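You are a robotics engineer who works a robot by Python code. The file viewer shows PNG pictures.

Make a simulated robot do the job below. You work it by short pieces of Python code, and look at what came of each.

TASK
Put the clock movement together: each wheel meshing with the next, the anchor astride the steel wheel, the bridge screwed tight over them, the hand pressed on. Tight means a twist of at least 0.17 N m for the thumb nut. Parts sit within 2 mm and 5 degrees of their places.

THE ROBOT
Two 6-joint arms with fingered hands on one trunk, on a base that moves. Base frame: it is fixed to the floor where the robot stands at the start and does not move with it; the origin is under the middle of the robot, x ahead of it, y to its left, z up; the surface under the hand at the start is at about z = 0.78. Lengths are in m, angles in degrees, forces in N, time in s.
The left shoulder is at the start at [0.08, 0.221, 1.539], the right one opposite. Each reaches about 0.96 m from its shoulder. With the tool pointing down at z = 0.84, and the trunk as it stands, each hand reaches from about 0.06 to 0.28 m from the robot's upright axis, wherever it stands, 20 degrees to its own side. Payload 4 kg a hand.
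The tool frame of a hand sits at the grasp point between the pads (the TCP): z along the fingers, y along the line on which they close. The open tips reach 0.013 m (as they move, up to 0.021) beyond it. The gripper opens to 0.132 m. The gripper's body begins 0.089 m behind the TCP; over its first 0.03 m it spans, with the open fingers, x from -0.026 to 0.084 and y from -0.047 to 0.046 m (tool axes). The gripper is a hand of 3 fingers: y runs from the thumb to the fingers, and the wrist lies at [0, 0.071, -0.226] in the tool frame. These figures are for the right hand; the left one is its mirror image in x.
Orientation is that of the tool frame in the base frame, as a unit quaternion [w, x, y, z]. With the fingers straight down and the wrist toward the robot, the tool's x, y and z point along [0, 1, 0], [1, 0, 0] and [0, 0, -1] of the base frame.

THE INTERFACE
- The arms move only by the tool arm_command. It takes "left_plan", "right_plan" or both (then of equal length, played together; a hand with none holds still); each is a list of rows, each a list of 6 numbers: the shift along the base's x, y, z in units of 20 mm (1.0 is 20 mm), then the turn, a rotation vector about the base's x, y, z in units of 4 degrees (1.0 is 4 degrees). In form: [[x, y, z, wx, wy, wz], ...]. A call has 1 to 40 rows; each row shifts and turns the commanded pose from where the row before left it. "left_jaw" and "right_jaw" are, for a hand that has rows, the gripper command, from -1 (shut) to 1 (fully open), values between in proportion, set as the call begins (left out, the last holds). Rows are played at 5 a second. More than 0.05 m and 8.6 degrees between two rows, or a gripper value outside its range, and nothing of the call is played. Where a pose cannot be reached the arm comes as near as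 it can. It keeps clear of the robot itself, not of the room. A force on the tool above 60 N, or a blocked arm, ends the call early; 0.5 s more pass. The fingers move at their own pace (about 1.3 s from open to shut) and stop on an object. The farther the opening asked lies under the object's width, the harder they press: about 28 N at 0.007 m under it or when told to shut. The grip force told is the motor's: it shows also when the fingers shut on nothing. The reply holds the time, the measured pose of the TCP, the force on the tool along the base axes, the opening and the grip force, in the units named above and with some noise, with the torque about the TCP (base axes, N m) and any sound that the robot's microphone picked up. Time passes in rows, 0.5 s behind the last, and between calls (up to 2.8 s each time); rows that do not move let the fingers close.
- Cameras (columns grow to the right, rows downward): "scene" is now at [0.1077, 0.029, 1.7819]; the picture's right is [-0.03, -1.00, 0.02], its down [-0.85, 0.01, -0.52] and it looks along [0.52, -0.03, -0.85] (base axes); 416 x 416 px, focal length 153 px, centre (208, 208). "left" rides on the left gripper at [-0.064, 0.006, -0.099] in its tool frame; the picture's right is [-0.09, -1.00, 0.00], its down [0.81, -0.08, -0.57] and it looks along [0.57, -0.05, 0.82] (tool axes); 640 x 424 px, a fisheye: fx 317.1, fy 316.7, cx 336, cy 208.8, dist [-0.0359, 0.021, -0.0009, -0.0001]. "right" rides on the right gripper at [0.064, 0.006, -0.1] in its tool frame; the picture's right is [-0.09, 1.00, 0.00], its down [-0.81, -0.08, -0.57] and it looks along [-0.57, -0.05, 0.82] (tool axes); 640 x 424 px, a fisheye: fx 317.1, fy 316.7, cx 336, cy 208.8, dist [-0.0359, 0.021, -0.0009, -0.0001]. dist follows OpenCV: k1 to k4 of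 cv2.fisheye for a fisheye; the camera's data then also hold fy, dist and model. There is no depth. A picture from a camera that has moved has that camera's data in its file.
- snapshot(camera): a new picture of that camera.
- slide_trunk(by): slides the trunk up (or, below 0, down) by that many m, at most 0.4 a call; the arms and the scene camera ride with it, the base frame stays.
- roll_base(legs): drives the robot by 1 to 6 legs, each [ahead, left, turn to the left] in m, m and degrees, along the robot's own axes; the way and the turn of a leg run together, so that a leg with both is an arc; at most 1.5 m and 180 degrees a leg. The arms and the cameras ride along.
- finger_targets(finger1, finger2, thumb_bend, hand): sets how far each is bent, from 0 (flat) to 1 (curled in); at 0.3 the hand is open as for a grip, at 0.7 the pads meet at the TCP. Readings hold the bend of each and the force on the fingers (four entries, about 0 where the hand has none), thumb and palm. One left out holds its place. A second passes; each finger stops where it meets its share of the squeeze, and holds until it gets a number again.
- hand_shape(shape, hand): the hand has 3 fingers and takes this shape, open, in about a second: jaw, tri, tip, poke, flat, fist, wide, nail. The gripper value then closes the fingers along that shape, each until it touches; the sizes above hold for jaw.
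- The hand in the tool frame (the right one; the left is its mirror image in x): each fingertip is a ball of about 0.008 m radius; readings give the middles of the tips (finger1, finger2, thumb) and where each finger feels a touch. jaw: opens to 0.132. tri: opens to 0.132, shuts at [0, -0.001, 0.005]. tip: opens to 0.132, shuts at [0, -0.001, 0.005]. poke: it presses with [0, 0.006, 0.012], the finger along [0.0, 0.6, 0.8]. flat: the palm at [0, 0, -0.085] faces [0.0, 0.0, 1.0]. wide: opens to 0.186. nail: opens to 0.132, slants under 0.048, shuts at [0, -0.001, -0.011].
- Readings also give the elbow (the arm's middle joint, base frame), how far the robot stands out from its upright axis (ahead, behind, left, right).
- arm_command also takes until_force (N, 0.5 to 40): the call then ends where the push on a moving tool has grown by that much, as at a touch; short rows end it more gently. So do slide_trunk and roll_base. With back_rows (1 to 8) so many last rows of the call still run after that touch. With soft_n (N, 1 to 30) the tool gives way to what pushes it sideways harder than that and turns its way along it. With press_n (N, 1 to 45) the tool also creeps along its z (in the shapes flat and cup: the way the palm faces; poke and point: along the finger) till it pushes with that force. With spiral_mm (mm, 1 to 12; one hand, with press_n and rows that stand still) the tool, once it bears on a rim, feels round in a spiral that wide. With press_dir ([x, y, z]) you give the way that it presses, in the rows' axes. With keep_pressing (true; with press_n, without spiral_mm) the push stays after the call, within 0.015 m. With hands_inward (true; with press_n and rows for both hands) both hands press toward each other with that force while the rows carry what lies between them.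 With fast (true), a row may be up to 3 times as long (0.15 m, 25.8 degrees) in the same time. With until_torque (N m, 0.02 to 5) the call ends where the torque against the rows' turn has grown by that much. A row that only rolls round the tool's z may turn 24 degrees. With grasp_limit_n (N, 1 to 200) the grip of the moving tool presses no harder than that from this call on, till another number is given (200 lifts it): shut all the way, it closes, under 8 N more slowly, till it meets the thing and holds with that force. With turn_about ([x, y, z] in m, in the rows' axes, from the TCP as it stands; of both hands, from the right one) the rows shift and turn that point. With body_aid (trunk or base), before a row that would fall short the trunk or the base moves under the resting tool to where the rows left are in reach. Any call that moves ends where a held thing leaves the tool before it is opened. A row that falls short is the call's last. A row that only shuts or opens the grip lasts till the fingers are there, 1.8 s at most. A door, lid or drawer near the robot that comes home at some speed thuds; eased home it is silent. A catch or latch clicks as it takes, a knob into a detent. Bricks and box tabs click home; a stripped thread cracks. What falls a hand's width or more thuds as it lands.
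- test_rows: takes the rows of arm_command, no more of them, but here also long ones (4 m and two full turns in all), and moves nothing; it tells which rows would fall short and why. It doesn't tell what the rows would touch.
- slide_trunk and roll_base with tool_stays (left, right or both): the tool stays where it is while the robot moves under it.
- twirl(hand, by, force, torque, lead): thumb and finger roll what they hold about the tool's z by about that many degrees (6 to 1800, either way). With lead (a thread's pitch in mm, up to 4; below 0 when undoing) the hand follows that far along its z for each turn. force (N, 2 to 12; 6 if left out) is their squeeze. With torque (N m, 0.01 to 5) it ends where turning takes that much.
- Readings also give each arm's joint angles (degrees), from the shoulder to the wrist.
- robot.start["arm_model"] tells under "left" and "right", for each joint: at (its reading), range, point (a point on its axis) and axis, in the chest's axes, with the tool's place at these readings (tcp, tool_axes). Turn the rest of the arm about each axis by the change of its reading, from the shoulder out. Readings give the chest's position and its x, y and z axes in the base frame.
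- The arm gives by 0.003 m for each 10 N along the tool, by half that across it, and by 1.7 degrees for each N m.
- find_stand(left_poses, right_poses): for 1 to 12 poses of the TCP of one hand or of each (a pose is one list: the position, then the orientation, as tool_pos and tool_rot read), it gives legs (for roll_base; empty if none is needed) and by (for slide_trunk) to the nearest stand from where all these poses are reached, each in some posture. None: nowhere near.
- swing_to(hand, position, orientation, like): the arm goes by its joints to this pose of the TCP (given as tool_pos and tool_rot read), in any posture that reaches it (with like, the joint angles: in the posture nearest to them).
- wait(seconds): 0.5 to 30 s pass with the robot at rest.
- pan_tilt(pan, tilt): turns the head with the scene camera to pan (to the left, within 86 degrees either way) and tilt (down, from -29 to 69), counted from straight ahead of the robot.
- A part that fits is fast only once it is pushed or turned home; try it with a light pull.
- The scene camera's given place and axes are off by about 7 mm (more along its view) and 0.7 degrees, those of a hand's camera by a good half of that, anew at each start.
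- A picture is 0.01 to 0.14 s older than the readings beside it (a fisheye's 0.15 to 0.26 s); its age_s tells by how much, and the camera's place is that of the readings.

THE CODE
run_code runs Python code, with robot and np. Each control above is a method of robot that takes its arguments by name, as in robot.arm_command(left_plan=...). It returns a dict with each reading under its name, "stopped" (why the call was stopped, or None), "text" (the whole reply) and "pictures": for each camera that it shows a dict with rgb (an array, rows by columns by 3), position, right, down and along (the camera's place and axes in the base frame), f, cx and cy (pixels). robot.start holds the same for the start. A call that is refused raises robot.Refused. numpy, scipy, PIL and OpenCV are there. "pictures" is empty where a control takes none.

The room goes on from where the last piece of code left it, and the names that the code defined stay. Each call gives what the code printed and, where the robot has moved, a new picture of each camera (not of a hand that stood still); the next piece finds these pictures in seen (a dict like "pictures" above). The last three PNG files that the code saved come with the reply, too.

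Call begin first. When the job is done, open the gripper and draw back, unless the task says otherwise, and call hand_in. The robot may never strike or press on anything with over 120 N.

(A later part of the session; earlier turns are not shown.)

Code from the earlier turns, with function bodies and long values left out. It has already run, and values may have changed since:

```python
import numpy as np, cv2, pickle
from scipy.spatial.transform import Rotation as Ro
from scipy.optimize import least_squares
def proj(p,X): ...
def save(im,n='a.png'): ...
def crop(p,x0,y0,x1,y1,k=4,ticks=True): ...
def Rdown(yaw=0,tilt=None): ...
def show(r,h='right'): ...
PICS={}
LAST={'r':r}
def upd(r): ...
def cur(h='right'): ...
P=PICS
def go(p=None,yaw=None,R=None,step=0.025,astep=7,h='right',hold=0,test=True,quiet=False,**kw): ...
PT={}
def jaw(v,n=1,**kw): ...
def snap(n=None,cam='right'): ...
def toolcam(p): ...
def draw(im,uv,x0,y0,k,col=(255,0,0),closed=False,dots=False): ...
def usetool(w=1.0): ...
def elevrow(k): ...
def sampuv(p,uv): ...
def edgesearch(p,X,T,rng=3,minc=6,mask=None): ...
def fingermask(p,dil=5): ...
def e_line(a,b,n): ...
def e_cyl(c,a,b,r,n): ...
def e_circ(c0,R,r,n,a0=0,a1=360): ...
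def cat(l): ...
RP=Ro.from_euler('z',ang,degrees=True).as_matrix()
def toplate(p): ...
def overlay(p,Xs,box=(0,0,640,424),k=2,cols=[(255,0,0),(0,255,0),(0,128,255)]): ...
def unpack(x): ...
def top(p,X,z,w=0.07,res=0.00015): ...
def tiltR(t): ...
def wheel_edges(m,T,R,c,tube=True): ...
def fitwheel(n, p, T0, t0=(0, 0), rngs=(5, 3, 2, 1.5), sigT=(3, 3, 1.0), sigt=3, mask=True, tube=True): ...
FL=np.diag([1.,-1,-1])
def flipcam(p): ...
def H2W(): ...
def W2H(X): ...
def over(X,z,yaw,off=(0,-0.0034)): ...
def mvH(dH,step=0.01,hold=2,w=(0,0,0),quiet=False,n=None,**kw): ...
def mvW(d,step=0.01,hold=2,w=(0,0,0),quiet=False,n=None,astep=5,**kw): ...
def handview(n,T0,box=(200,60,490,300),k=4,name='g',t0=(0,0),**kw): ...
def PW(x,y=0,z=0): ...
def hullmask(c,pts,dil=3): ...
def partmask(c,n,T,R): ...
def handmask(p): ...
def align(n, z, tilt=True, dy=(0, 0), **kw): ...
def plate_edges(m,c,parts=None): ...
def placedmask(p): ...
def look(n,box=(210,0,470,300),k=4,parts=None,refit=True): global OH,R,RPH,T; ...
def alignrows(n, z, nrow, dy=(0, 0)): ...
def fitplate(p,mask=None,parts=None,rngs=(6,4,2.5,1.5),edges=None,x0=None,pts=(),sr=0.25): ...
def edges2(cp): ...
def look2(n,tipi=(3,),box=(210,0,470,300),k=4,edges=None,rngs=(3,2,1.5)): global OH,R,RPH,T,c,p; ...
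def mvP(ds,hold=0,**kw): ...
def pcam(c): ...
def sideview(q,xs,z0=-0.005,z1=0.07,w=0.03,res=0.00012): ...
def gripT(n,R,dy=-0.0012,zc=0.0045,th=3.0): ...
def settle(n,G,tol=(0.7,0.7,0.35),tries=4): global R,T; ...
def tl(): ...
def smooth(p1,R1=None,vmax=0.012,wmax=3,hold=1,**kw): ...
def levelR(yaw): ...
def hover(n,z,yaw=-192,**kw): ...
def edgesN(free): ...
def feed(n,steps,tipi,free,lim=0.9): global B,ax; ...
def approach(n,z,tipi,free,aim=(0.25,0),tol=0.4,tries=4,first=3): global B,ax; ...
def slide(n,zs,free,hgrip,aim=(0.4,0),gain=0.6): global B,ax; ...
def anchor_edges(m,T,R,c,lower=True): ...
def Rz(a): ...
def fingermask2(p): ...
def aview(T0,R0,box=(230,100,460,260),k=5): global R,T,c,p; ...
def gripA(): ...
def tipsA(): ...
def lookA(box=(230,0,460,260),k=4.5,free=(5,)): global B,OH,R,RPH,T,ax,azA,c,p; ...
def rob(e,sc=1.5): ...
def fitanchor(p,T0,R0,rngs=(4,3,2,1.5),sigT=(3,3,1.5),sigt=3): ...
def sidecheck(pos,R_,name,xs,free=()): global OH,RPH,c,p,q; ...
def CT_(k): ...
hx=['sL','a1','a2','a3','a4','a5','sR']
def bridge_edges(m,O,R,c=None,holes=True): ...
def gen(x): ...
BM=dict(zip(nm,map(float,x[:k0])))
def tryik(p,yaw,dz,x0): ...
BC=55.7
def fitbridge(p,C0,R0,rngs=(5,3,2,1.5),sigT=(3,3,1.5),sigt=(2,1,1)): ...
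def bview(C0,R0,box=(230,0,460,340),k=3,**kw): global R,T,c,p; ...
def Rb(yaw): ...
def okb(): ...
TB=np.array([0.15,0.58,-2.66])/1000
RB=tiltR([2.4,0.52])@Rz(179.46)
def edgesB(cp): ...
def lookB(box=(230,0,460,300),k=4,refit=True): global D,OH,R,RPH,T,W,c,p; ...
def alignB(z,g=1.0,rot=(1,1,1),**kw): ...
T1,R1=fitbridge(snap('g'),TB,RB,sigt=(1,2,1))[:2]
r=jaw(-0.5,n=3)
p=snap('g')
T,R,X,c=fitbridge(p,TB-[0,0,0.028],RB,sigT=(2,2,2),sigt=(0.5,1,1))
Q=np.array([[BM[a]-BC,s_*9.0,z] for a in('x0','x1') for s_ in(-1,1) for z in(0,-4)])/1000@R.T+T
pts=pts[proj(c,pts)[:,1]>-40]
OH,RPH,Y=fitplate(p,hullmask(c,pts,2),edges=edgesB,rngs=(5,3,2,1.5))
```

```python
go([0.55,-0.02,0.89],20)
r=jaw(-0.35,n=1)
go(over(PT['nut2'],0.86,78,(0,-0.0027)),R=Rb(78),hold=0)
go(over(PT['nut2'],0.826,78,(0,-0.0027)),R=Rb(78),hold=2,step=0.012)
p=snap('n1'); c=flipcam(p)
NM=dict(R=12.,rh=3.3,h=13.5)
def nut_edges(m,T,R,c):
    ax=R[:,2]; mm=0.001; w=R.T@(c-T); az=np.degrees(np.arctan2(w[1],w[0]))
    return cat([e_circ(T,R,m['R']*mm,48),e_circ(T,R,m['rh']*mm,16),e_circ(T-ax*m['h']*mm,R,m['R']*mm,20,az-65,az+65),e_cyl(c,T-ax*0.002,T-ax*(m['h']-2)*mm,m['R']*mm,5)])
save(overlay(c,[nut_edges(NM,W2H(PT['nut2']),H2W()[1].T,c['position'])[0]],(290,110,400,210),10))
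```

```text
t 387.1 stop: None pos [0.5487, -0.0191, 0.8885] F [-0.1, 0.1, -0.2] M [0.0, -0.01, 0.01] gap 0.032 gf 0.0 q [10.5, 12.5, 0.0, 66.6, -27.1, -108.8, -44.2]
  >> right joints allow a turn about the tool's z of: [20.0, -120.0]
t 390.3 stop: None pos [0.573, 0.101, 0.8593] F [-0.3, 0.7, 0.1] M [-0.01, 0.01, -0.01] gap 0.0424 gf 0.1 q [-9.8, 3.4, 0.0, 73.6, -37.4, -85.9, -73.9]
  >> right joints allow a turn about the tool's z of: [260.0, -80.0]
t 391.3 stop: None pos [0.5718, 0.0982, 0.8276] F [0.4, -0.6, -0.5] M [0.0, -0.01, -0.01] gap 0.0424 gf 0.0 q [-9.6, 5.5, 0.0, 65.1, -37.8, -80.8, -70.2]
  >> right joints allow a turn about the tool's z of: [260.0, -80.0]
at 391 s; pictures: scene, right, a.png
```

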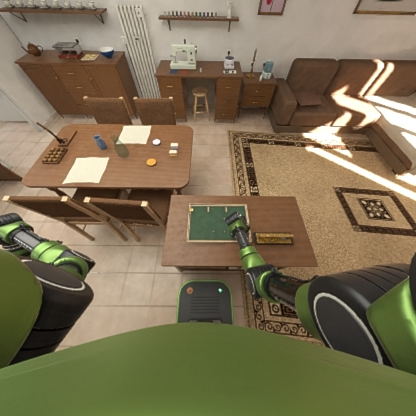

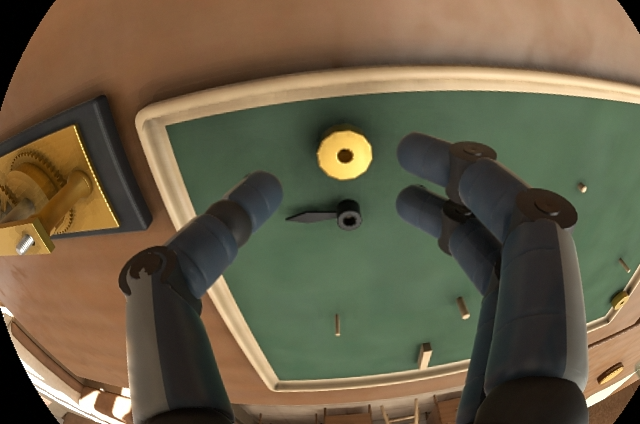

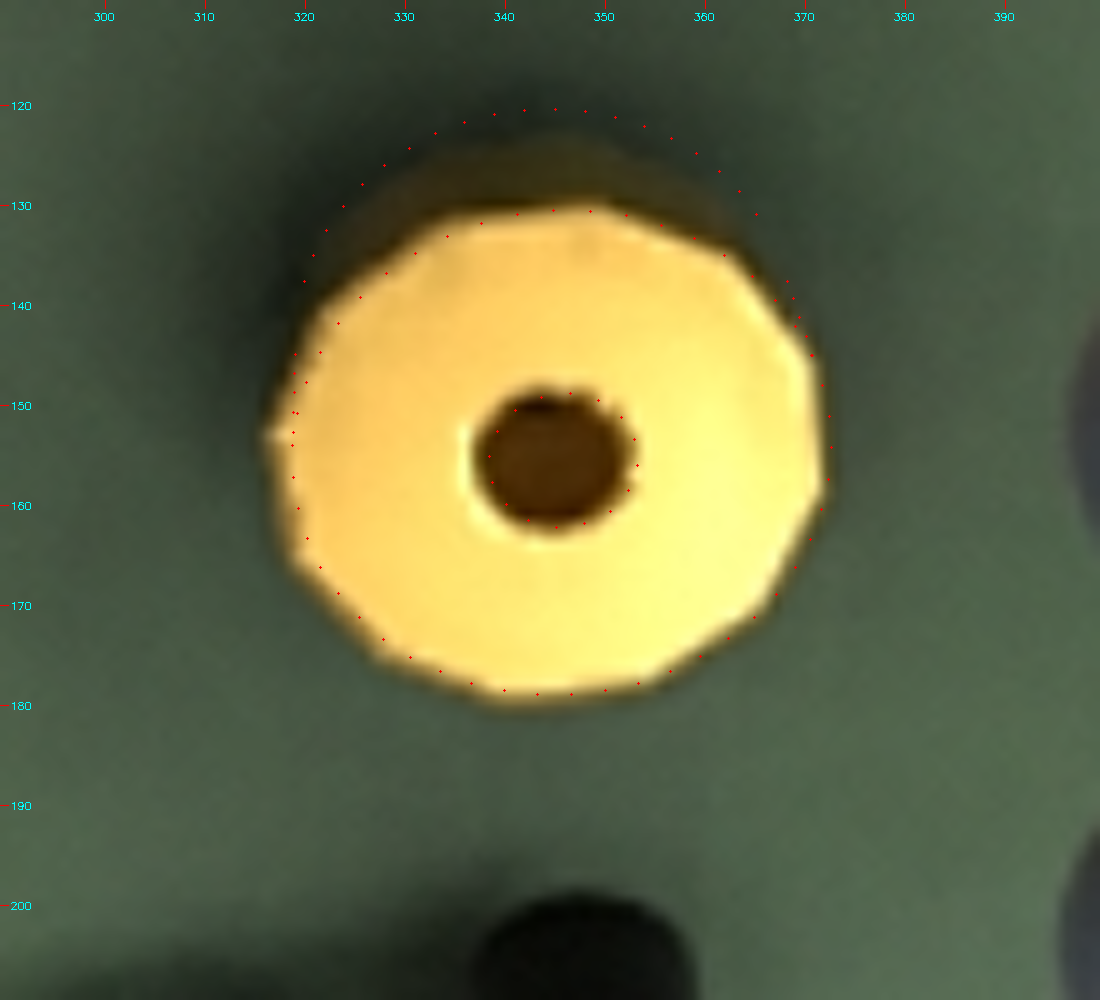

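```python
p=snap('n1'); c=flipcam(p)
print(LAST['r']['text'])
save(p['rgb'],'a.png')
T0=W2H(PT['nut2']); print(T0)
tp,RH=H2W(); Rn=RH.T
X,Tt=nut_edges(dict(R=12.2,rh=3.3,h=10),T0,Rn,c['position'])
uv=proj(c,T0)[0]; print(uv)
b=(int(uv[0]-70),int(uv[1]-60),int(uv[0]+70),int(uv[1]+70))
save(np.hstack([crop(p,*b,5),overlay(c,[X],b,5)]),'b.png')
s=snap('s_n',cam='scene'); save(crop(s,100,60,400,300,3),'c.png')
```

```text
time: 391.3
left_tool_pos: [0.5791, 1.0681, 1.0421]
left_tool_rot: [0.002, 0.775, 0.632, -0.002]
left_wrist_force: [0.8, -0.4, 0.3]
left_mean force: [0.12, -0.27, 0.27]
left_moment: [-0.01, -0.05, -0.01]
left_finger_gap: 0.1319
left_grasp_force: 0.2
left_shape: jaw
left_bend: [0.3, 0.3, 0.3]
left_finger forces: [0.0, 0.1, 0.1, 0.0, 0.0, 0.0]
left_fingertips: [[-0.0124, 0.074, 0.0049], [0.012, 0.074, 0.0056], [0.0002, -0.075, 0.0037]]
left_joint angles: [63.2, 31.5, 0.0, 64.0, -37.7, -111.3, -72.2]
left_elbow: [0.4314, 0.7854, 1.2766]
right_tool_pos: [0.5718, 0.0982, 0.8276]
right_tool_rot: [0.002, 0.108, 0.994, 0.017]
right_wrist_force: [0.4, -0.6, -0.5]
right_mean force: [-0.36, 0.28, -0.58]
right_moment: [0.0, -0.01, -0.01]
right_finger_gap: 0.0424
right_grasp_force: 0.0
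right_shape: tip
right_bend: [0.57, 0.57, 0.57]
right_finger forces: [0.1, 0.0, 0.0, 0.0, 0.0, 0.1]
right_fingertips: [[0.0118, 0.0291, 0.0055], [-0.012, 0.0287, 0.0056], [0.0001, -0.0313, 0.0046]]
right_joint angles: [-9.6, 5.5, 0.0, 65.1, -37.8, -80.8, -70.2]
right_elbow: [0.2742, 0.1682, 1.2041]
right joints allow a turn about the tool's z of: [260.0, -80.0]
trunk travel left (down, up): [-0.827, 0.013]
robot x, y, heading: [0.1671, 0.4061, -11.9]
stands out: [0.511, 0.29, 0.783, 0.301]
chest position: [0.1691, 0.4075, 1.5749]
chest axes: [[0.9792, -0.2031, -0.0019], [0.203, 0.9792, -0.0014], [0.0022, 0.001, 1.0]]
head pan, tilt: [0.0, 60.0]
[ 0.0004 -0.0031 -0.0298]
[345.8367 155.6108]
at 391 s; pictures: a.png, b.png, c.png
```

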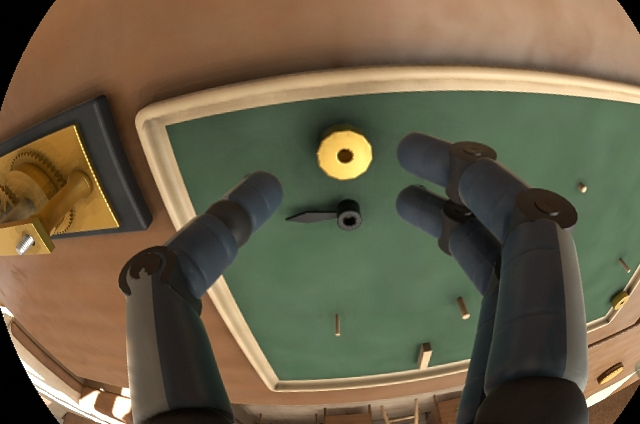

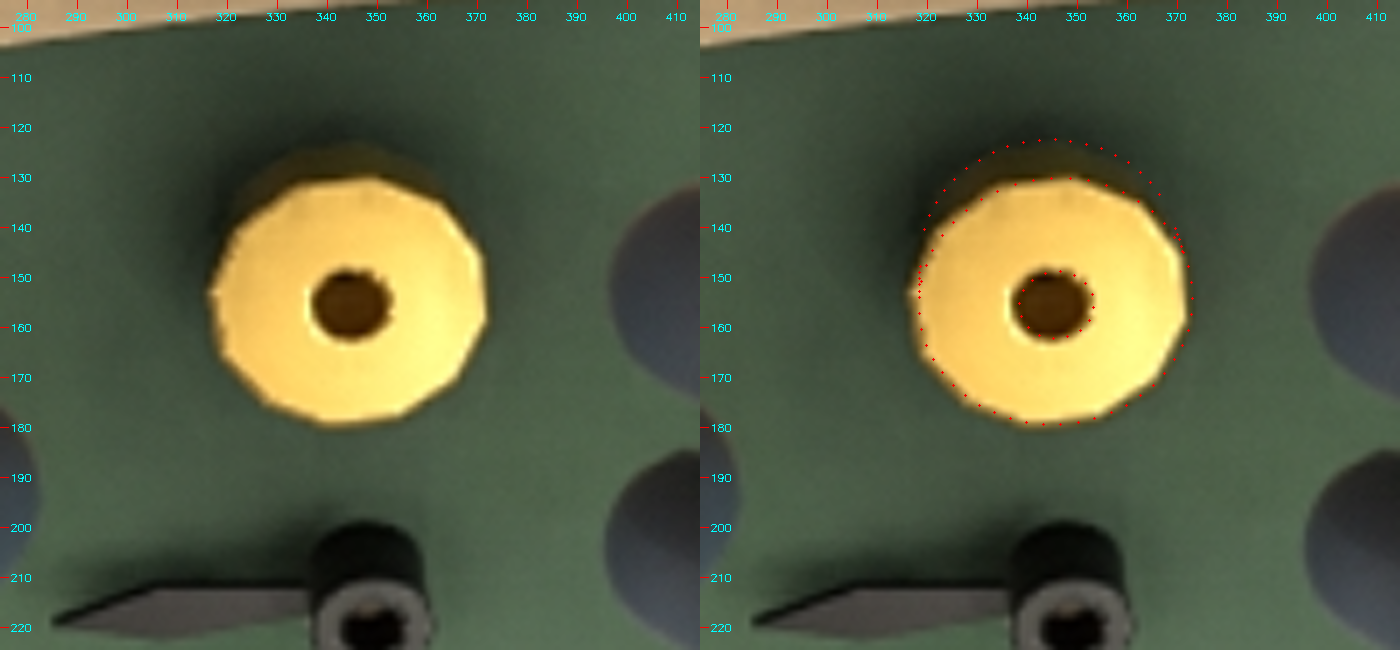

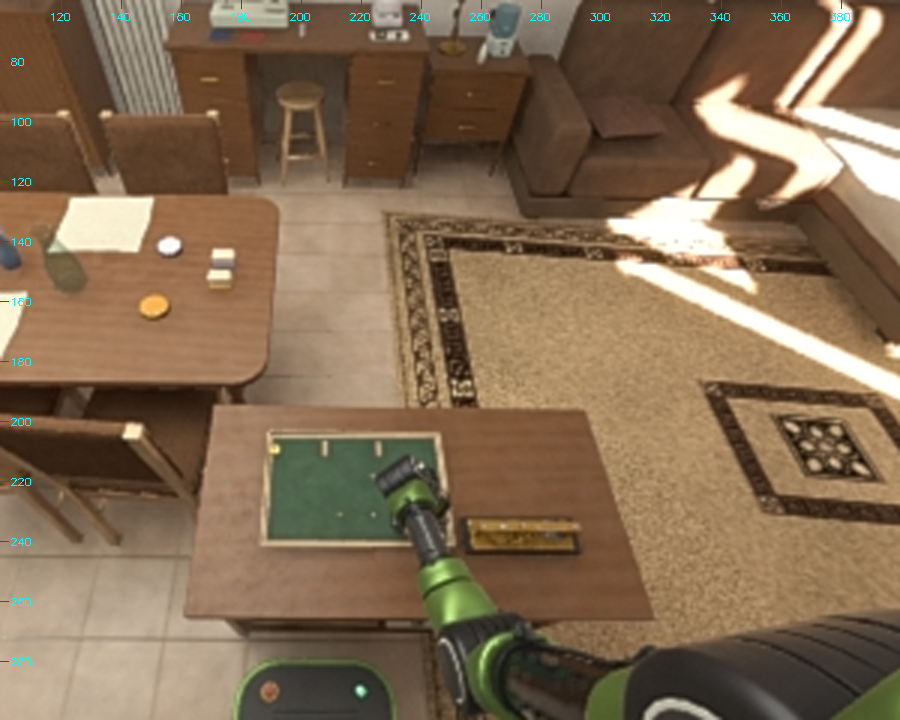

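```python
p1=P['n1'] if 'n1' in P else None
r=mvW([0,0,-0.014],step=0.005)
p2=snap('n2')
def nut_edges2(m,T,R,c,ph=0):
    mm=0.001; a=np.radians(ph+np.arange(13)*30); V=T+m['R']*mm*(np.cos(a)[:,None]*R[:,0]+np.sin(a)[:,None]*R[:,1])
    L=[e_line(V[i]*0.8+V[i+1]*0.2,V[i]*0.2+V[i+1]*0.8,4) for i in range(12)]
    L.append(e_circ(T,R,m['rh']*mm,16))
    dn=-R[:,2]*m['h']*mm
    for i in range(12):
        mid=(V[i]+V[i+1])/2; n=(mid-T)/np.linalg.norm(mid-T)
        if n@(c-mid)/np.linalg.norm(c-mid)>0.12: L.append(e_line(V[i]*0.8+V[i+1]*0.2+dn,V[i]*0.2+V[i+1]*0.8+dn,4))
    return cat(L)
def fitnut(p,T0,R0,ph0=None,m=None,rngs=(5,3,2,1.5),sigT=(3,3,3),sigt=(1,1),free=(),mask=None,quiet=False):
    m=dict(m or NM); c=flipcam(p); mk=fingermask2(p) if mask is None else mask
    best=None
    for ph in ([ph0] if ph0 is not None else (0,10,20)):
        x=np.r_[0,0,0,0,0,ph,[m[k] for k in free]].astype(float)
        def pose(x): return T0+x[:3]/1000,Ro.from_rotvec(np.radians(np.r_[x[3:5],0])).as_matrix()@R0
        for rng in rngs:
            T_,R_=pose(x); cpos=c['position']; ph_fix=x[5]
            mm_=dict(m,**dict(zip(free,x[6:])))
            n0=len(nut_edges2(mm_,T_,R_,cpos,x[5])[0])
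            def gen(x):
                T1,R1=pose(x); o=nut_edges2(dict(m,**dict(zip(free,x[6:]))),T1,R1,cpos,x[5])
                if len(o[0])!=n0: o=tuple(np.vstack([a,np.repeat(a[-1:],max(0,n0-len(a)),0)])[:n0] for a in o)
                return o
            E=edgesearch(c,*gen(x),rng=rng,mask=mk,minc=3)
            f=lambda x: np.r_[rob(((proj(c,gen(x)[0])-E[0])*E[1]).sum(1)*E[2]/0.5),x[:3]/sigT,x[3:5]/sigt]
            r=least_squares(f,x,max_nfev=20); x=r.x
        sc=r.cost/E[2].sum()
        if best is None or sc<best[0]: best=(sc,x,r,E,gen(x)[0][E[2]],pose(x))
    sc,x,r,E,pts,(T_,R_)=best
    sd=np.sqrt(np.diag(np.linalg.pinv(r.jac.T@r.jac)))
    if not quiet: print('nut top',(T_*1000).round(2),'normal',np.degrees(R_[:2,2]).round(2),'ph',round(x[5]%30,1),dict(zip(free,x[6:].round(2))),'n',E[2].sum(),'med',round(np.median(np.abs(r.fun[:-5][E[2]]))*0.5,2),'sd',sd.round(2))
    return T_,R_,x[5],pts,c
NM=dict(R=12.4,rh=3.5,h=9)
ims=[]
for nm in('n1','n2'):
    p=PICS[nm]; RH=p['tR']@FL; T0=RH.T@(PT['nut2']-p['tp'])
    T_,R_,ph,pts,c=fitnut(p,T0,RH.T,free=('h','rh'),sigT=(3,3,10),sigt=(.3,.3))
    print('world',p['tp']+RH@T_)
    uv=proj(c,T_)[0]; b=(int(uv[0]-60),int(uv[1]-55),int(uv[0]+60),int(uv[1]+55)); ims.append(overlay(c,[pts],b,5))
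save(np.hstack(ims),'b.png')
```

```text
t 392.4 stop: None pos [0.5707, 0.0988, 0.812] F [0.1, 0.2, 0.2] M [0.04, -0.01, -0.01] gap 0.0424 gf 0.1 q [-9.5, 6.8, 0.0, 60.7, -38.1, -78.3, -68.2]
  >> right joints allow a turn about the tool's z of: [260.0, -80.0]
nut top [ -0.08  -2.61 -31.18] normal [-0.03 -1.93] ph 4.8 {'h': np.float64(9.57), 'rh': np.float64(3.55)} n 79 med 0.17 sd [0.2  0.04 0.42 0.28 0.29 1.37 0.33 0.07]
world [0.5727 0.1018 0.7965]
nut top [ -0.73  -3.01 -16.31] normal [-0.04 -2.02] ph 5.0 {'h': np.float64(9.58), 'rh': np.float64(3.59)} n 84 med 0.14 sd [0.19 0.04 0.35 0.27 0.28 1.24 0.27 0.06]
world [0.5722 0.1021 0.7958]
at 392 s; pictures: scene, right, b.png
```

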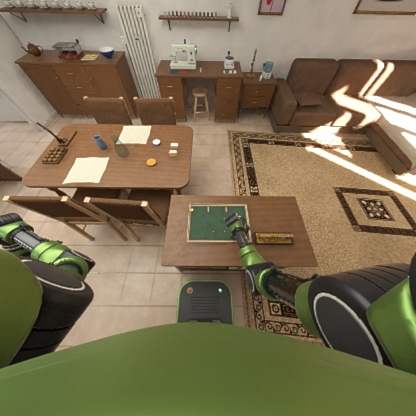

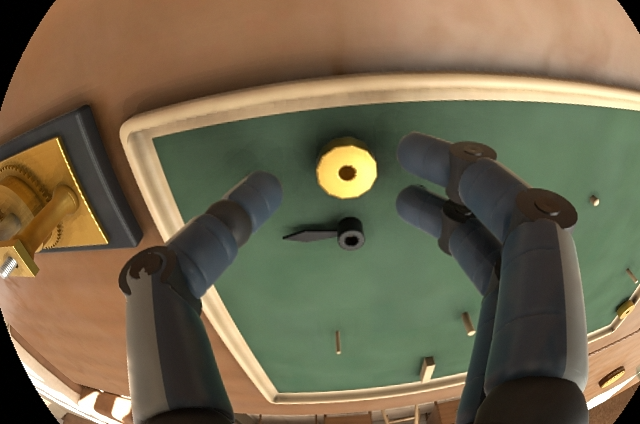

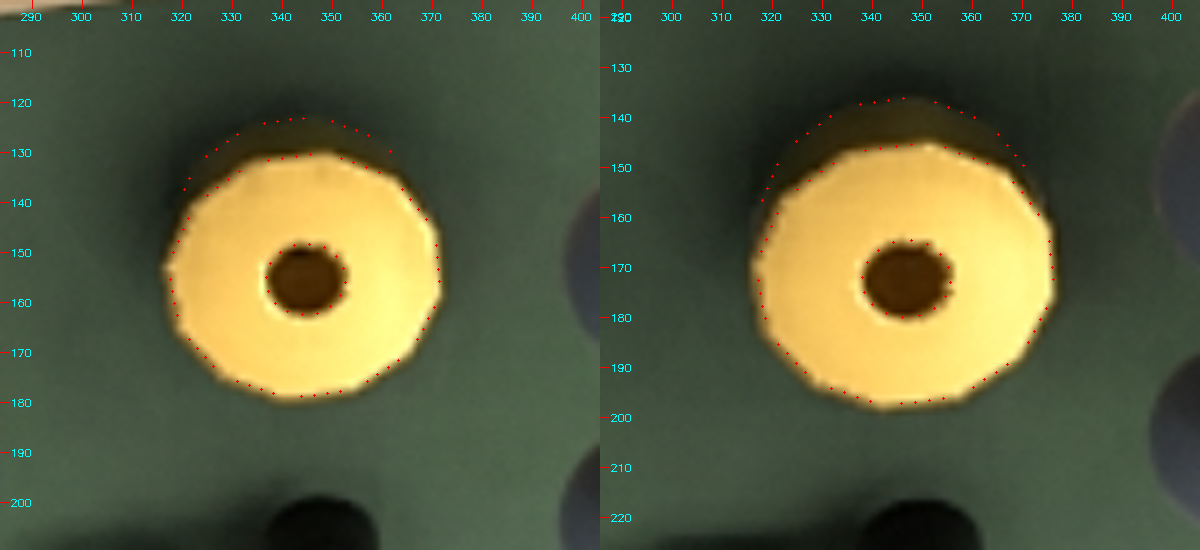

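```python
NM=dict(R=12.4,rh=3.55,h=9.8)
PT['nut2']=np.array([0.5724,0.102,0.7955])
r=mvH([0,0,0],w=(2,0,0),n=2)
tp,RH=H2W(); print(np.degrees(RH[:2,2]))
def seen_nut(nm,guess,**kw):
    p=snap(nm); RH=p['tR']@FL
    T_,R_,ph,pts,c=fitnut(p,guess,RH.T,**kw)
    uv=proj(c,T_)[0]; b=(int(uv[0]-110),int(uv[1]-70),int(uv[0]+110),int(uv[1]+70)); save(overlay(c,[pts],b,5),'b.png')
    return T_,R_,ph
T_,R_,ph=seen_nut('n3',W2H(PT['nut2']),sigt=(.3,.3))
r=mvH([T_[0],T_[1]+0.0027,T_[2]+0.008],step=0.003)
T_,R_,ph=seen_nut('n4',np.array([0,-0.0027,-0.008]),sigt=(.3,.3))
```

```text
t 393.3 stop: None pos [0.5705, 0.099, 0.8116] F [-0.7, -0.6, 0.8] M [0.02, -0.01, 0.0] gap 0.0424 gf 0.1 q [-10.6, 7.2, 0.0, 59.7, -39.6, -79.1, -66.9]
  >> right joints allow a turn about the tool's z of: [260.0, -80.0]
[ 0.3055 -0.3784]
nut top [ -0.79  -3.35 -15.1 ] normal [ 0.3  -0.29] ph 4.1 {} n 84 med 0.18 sd [0.14 0.04 0.28 0.27 0.25 1.24]
t 394.5 stop: None pos [0.5716, 0.0996, 0.8051] F [-0.1, -0.5, 0.4] M [-0.02, 0.02, -0.01] gap 0.0424 gf 0.0 q [-10.6, 8.1, 0.0, 57.3, -39.8, -77.9, -65.8]
  >> right joints allow a turn about the tool's z of: [260.0, -80.0]
nut top [-0.1  -2.43 -8.7 ] normal [ 0.19 -0.31] ph 3.8 {} n 84 med 0.21 sd [0.14 0.04 0.26 0.26 0.25 1.21]
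at 394 s; pictures: scene, right, b.png
```

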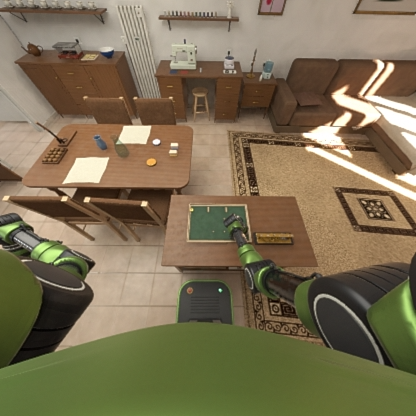

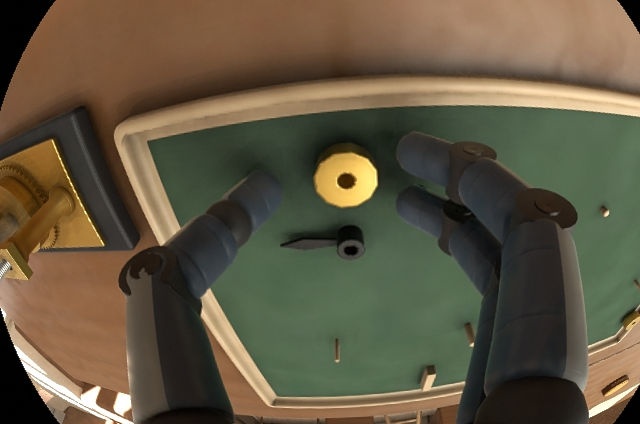

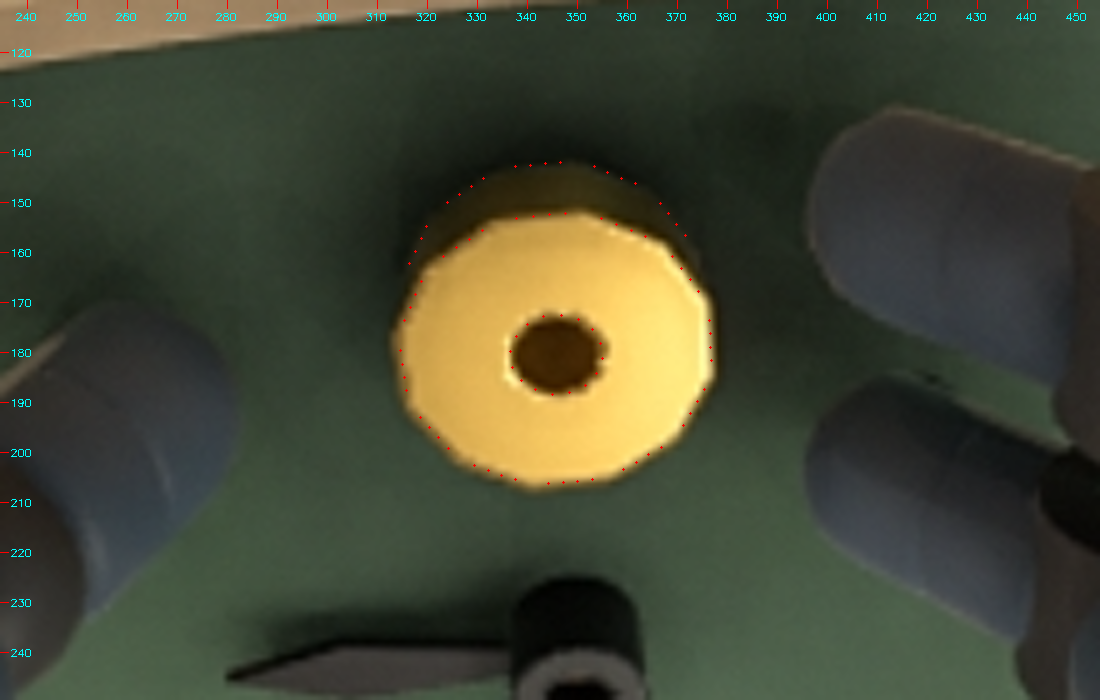

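```python
r=jaw(-0.55,3); show(r); print(r['right_fingertips'])
r=mvW([0,0,-0.008],step=0.001,hold=0,until_force=2.0); print(r['right_finger forces'])
r=upd(robot.wait(seconds=0.6)); print(r['right_mean force'],r['right_tool_pos'],r['right_finger forces'],r['right_fingertips'])
T_,R_,ph=seen_nut('n5',np.array([0,-0.0025,-0.003]),sigt=(.3,.3))
```

```text
t 395.7 stop: None pos [0.5717, 0.0995, 0.805] F [0.5, 0.2, 0.6] M [0.01, -0.04, 0.0] gap 0.0304 gf 0.1 q [-10.6, 8.1, 0.0, 57.2, -39.8, -77.9, -65.8]
  >> right joints allow a turn about the tool's z of: [260.0, -80.0]
[[0.0119, 0.0233, 0.0053], [-0.0114, 0.0233, 0.0045], [0.0002, -0.0225, 0.0032]]
t 397.8 stop: stopped in row 8 (right hand): the force on the tool changed by as much as was asked; the commanded pose now lies on the row's line, as far along as the tool got pos [0.5735, 0.0988, 0.7991] F [-0.5, -0.2, 1.0] M [0.01, 0.0, 0.0] gap 0.0302 gf 0.0 q [-10.6, 8.8, 0.0, 55.4, -39.9, -77.0, -65.1]
  >> right joints allow a turn about the tool's z of: [260.0, -80.0]
  >> stopped in row 8 (right hand): the force on the tool changed by as much as was asked; the commanded pose now lies on the row's line, as far along as the tool got
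[0.1, 0.8, 0.0, 0.1, 0.0, 0.0]
[0.43, 0.02, 0.24] [0.5734, 0.0989, 0.7989] [0.0, 0.1, 0.0, 0.1, 0.0, 0.0] [[0.0119, 0.0233, 0.0053], [-0.0116, 0.0231, 0.0046], [0.0002, -0.0235, 0.0028]]
nut top [ 0.89 -2.31 -3.01] normal [ 0.21 -0.17] ph 4.2 {} n 84 med 0.17 sd [0.13 0.04 0.24 0.26 0.24 1.17]
at 398 s; pictures: scene, right, b.png
```

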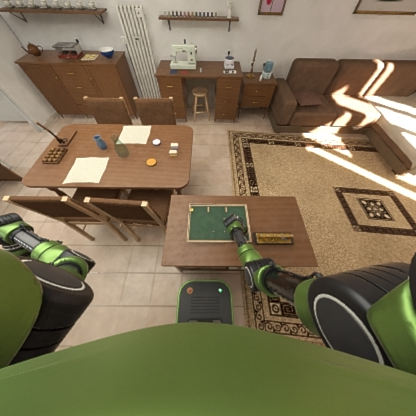

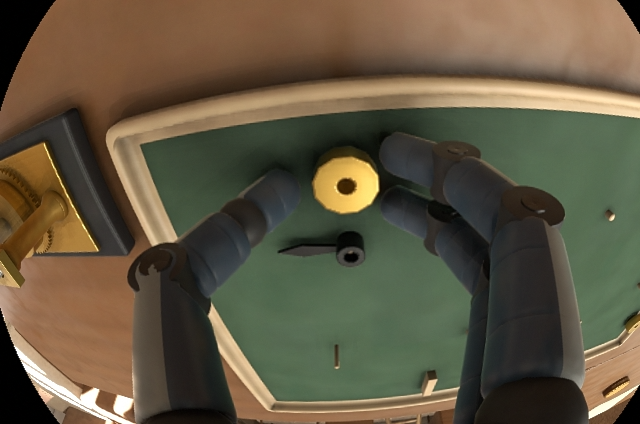

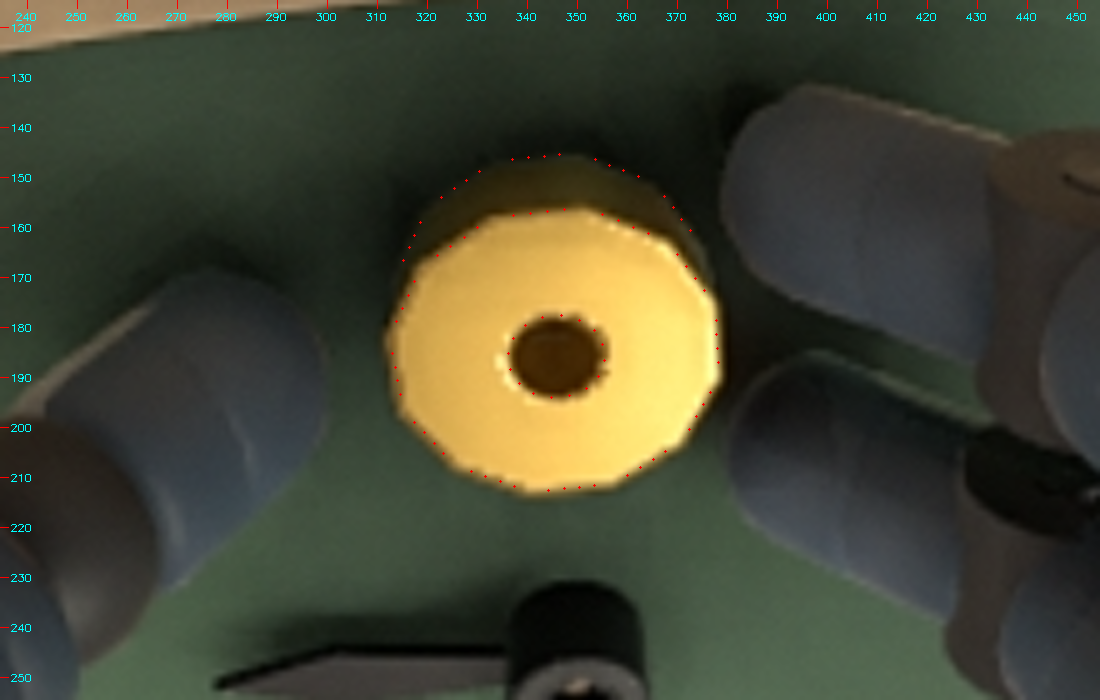

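```python
r=mvH([0.0009,0.0002,0.0001],w=(-2,0,0),n=2); print(r['right_finger forces'],r['right_mean force'])
T_,R_,ph=seen_nut('n6',np.array([0,-0.0025,-0.003]),sigt=(.3,.3))
r=jaw(-1,6,grasp_limit_n=6); show(r); print(r['right_finger forces'],r['right_fingertips'],r['right_mean force'])
T_,R_,ph=seen_nut('n7',T_,sigt=(2,2))
```

```text
t 399.2 stop: None pos [0.5713, 0.0993, 0.8006] F [0.3, -0.6, 0.6] M [-0.02, 0.03, -0.03] gap 0.0311 gf 0.2 q [-9.4, 8.1, 0.0, 56.8, -38.3, -76.2, -67.0]
  >> right joints allow a turn about the tool's z of: [260.0, -80.0]
[0.1, 0.1, 0.0, 0.0, 1.3, 0.0] [0.14, -0.29, 0.13]
nut top [-1.07 -3.22 -4.26] normal [ 0.19 -2.23] ph 4.7 {} n 84 med 0.22 sd [0.14 0.04 0.25 0.26 0.24 1.2 ]
t 401.2 stop: None pos [0.5713, 0.0995, 0.8003] F [0.4, -0.3, -0.1] M [-0.05, 0.01, -0.03] gap 0.0175 gf 5.9 q [-9.4, 8.1, 0.0, 56.8, -38.3, -76.2, -66.9]
  >> right joints allow a turn about the tool's z of: [260.0, -80.0]
[3.1, 2.0, 0.0, 0.0, 6.1, 0.1] [[0.0122, 0.0146, 0.0053], [-0.0125, 0.0158, 0.0035], [0.0, -0.0168, 0.004]] [-0.03, -0.47, 0.99]
nut top [-0.82 -1.72 -2.92] normal [ 1.47 -0.02] ph 7.2 {} n 50 med 0.19 sd [0.21 0.06 0.38 0.95 0.51 1.63]
at 401 s; pictures: scene, right, b.png
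```

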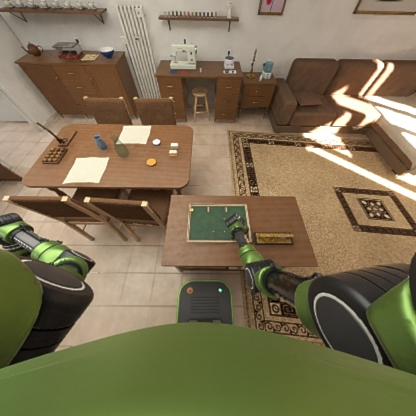

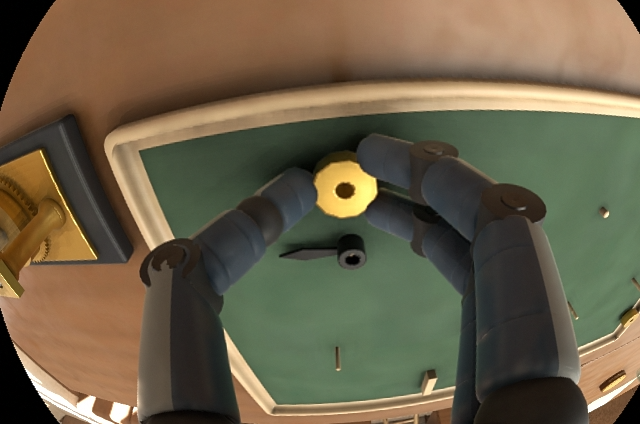

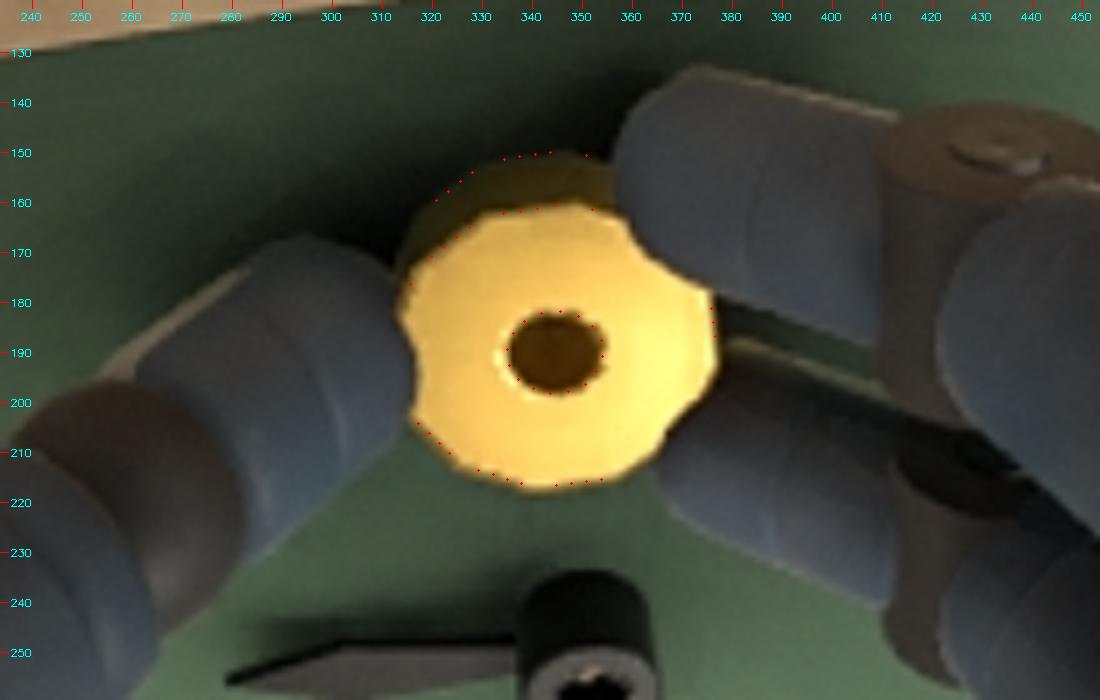

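```python
r=mvW([0,0,0.02],step=0.003); print(r['right_finger forces'],r['right_fingertips'],r['right_mean force'])
Tn,Rn,phn=seen_nut('n8',T_,sigt=(3,3))
```

```text
t 403.2 stop: None pos [0.571, 0.0989, 0.8212] F [0.4, -0.1, -0.5] M [-0.01, -0.01, -0.01] gap 0.0175 gf 5.9 q [-9.4, 6.1, 0.0, 63.2, -37.6, -79.7, -69.7]
  >> right joints allow a turn about the tool's z of: [260.0, -80.0]
[3.2, 2.1, 0.1, 0.0, 4.9, 0.0] [[0.0122, 0.0146, 0.0053], [-0.0125, 0.0158, 0.0035], [0.0, -0.0168, 0.004]] [-0.02, -0.21, -0.14]
nut top [-0.86 -1.69 -2.79] normal [1.06 0.22] ph 7.3 {} n 50 med 0.25 sd [0.22 0.06 0.39 1.08 0.53 1.73]
at 403 s; pictures: scene, right, b.png
```

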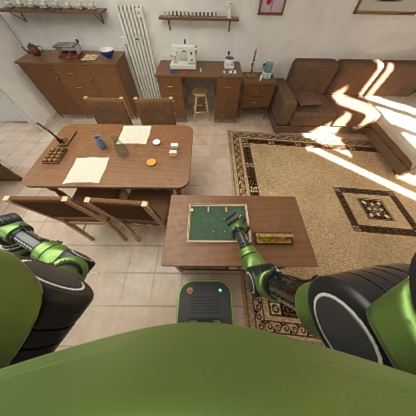

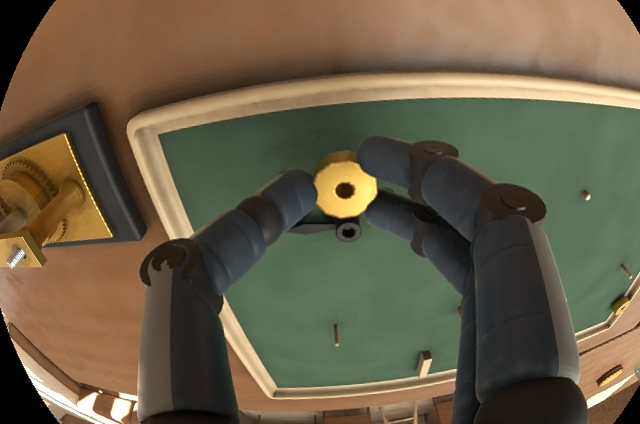

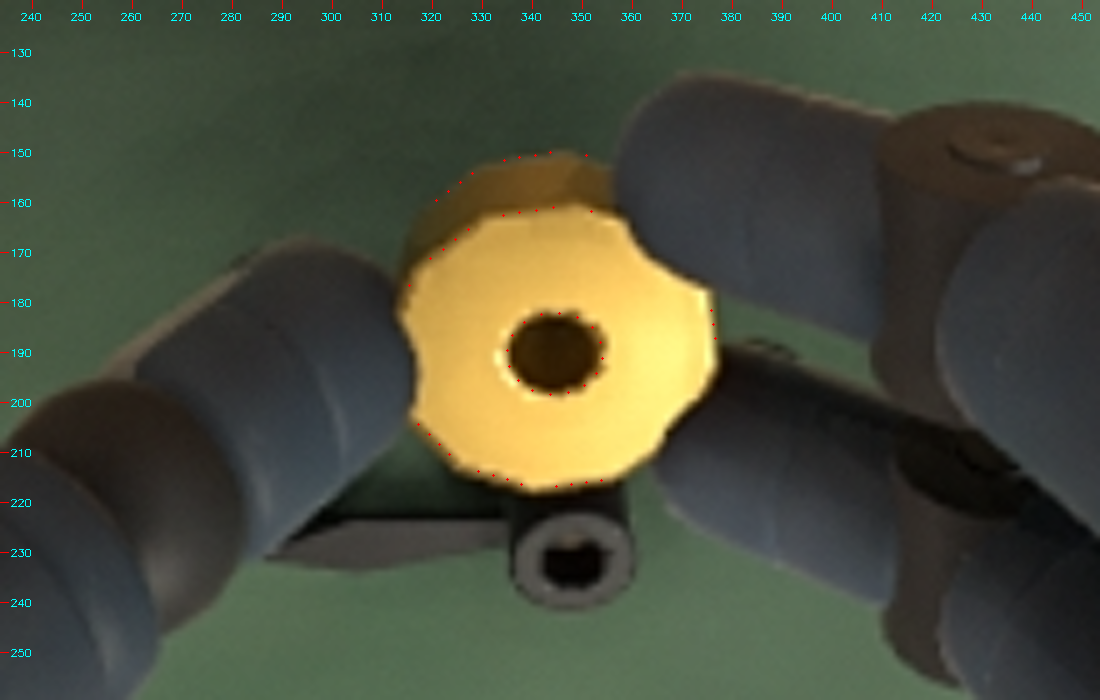

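```python
tp,_=cur()
r=smooth([tp[0],tp[1],0.905],Rdown(78),vmax=0.01)
SR=PW(155.94,0,60.5); SL=PW(-44.76,0,60.5); print(SR,SL)
r=smooth(over(SR,0.905,78,off=Tn[:2]),Rdown(78),vmax=0.014)
print(r['right_finger forces'])
Tn,Rn,phn=seen_nut('n9',Tn,sigt=(3,3),ph0=phn)
```

```text
t 405.8 stop: None pos [0.5718, 0.0993, 0.9031] F [-0.4, -0.8, 0.4] M [0.02, -0.01, 0.01] gap 0.0175 gf 6.2 q [-10.7, 1.2, 0.0, 83.3, -39.1, -92.3, -78.1]
  >> right joints allow a turn about the tool's z of: [50.0, -80.0]
[ 0.4899 -0.2388  0.8575] [ 0.5325 -0.0426  0.8575]
t 412.9 stop: None pos [0.4876, -0.2405, 0.9062] F [-0.2, -0.9, -0.4] M [-0.02, -0.01, -0.02] gap 0.0171 gf 5.9 q [37.1, 13.5, 0.0, 68.2, -36.3, -60.5, -114.3]
  >> right joints allow a turn about the tool's z of: [110.0, -40.0]
[3.2, 2.3, 0.1, 0.1, 5.1, 0.0]
nut top [-1.59 -1.69 -4.01] normal [1.18 0.71] ph 8.1 {} n 50 med 0.24 sd [0.22 0.06 0.4  0.99 0.57 1.62]
at 413 s; pictures: scene, right, b.png
```

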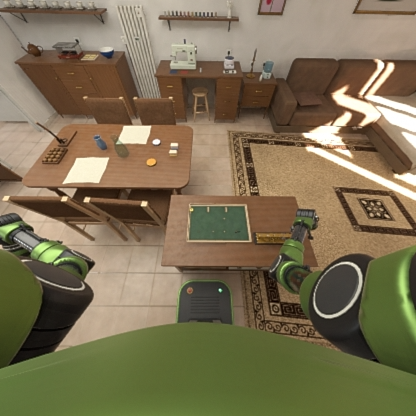

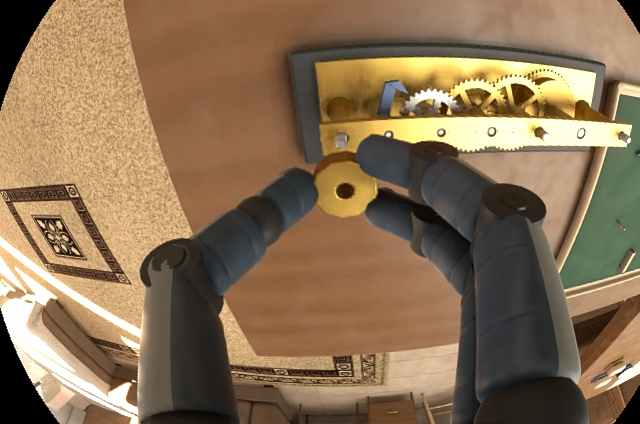

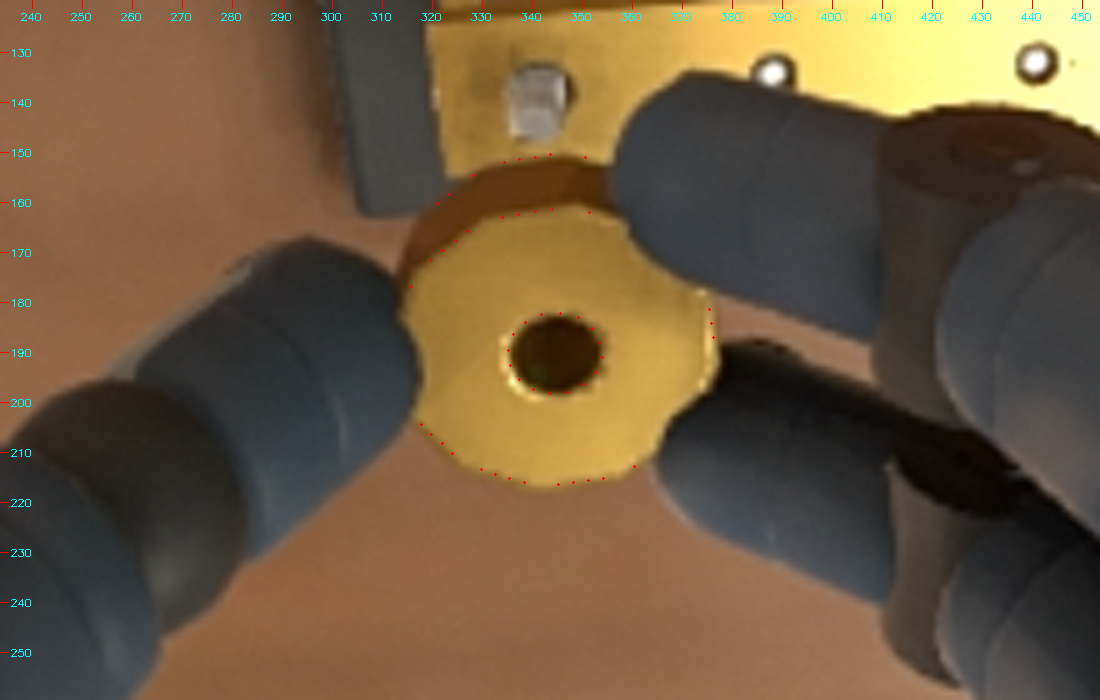

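```python
print(BM,hx)
p=PICS['n9']; RH=p['tR']@FL
C0=RH.T@(PW(BC,0,51.1)-p['tp']); R0=RH.T@RP
CB,RB,pts,c=fitbridge(p,C0,R0)
def stud_edges(S,R,cpos,r=2.9,h=9.4):
    ax=R[:,2]; w=R.T@(cpos-S); az=np.degrees(np.arctan2(w[1],w[0]))
    return cat([e_cyl(cpos,S-ax*0.0012,S-ax*(h-1.5)/1000,r/1000,8),e_circ(S-ax*0.0005,R,(r-0.2)/1000,9,az+120,az+240)])
Sg=CB+RB@np.array([155.94-BC,0,9.4])/1000; print('stud guess',Sg*1000)
X,Tt=stud_edges(Sg,RB,c['position'])
uv=proj(c,Sg)[0]; b=(int(uv[0]-30),int(uv[1]-25),int(uv[0]+30),int(uv[1]+15))
save(np.vstack([crop(p,*b,12),overlay(c,[pts,X],b,12)]),'b.png')
save(overlay(c,[pts,X],(290,60,640,200),3),'a.png')
tp,tR=cur()
for z in (0.872,0.862):
  for y0 in (110,):
    rows=[[0,0,(z-tp[2])/0.02,0,0,(y0-78)/4]]+[[0,0,0,0,0,-10/4]]*34
    print(z,robot.test_rows(right_plan=rows)['text'])
```

```text
{'sL': -44.6924049043204, 'a2': 37.130493282854026, 'a3': 71.25059706995414, 'a4': 102.31890164716592, 'a5': 131.492953258518, 'sR': 155.9997082321597, 'rsL': 3.313810931677024, 'ra1': 3.9253313618772676, 'ra2': 3.435554698729417, 'ra3': 2.9033761910225913, 'ra4': 2.3608306704363127, 'ra5': 2.324960516360324, 'rsR': 3.224939348745872, 'x0': -55.715082653450374, 'x1': 167.10767598838433, 'w': 8.985920010690762} ['sL', 'a1', 'a2', 'a3', 'a4', 'a5', 'sR']
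bridge top centre [  -2.07 -101.8   -56.65] normal [-0.04  0.14] az 90.07 n 196 med 0.18 sd [0.08 0.09 0.2  0.13 0.56 0.06]
stud guess [ -2.192   -1.536  -47.5024]
0.872 right hand would fall short: row 12, 13, 14, 15, 16, 17, 18, 19, 20, 21, 22, 23, 24, 25, 26 (row 12: the arm is stretched; short by 0.001 m and 5.0 degrees; another posture of the arm reaches the last pose; with body_aid the robot looks for a place from which the rows are in reach)
right fingertips at the last pose, as now bent (base frame): [[0.469, -0.236, 0.867], [0.487, -0.22, 0.867], [0.499, -0.253, 0.868]]
0.862 right hand would fall short: row 12, 13, 14, 15, 16, 17, 18, 19, 20, 21, 22, 23, 24, 25, 26, 27, 28 (row 12: the arm is stretched; short by 0.002 m and 12.0 degrees; another posture of the arm reaches the last pose; with body_aid the robot looks for a place from which the rows are in reach)
right fingertips at the last pose, as now bent (base frame): [[0.469, -0.236, 0.857], [0.487, -0.22, 0.857], [0.499, -0.253, 0.858]]
at 413 s; pictures: scene, b.png, a.png
```

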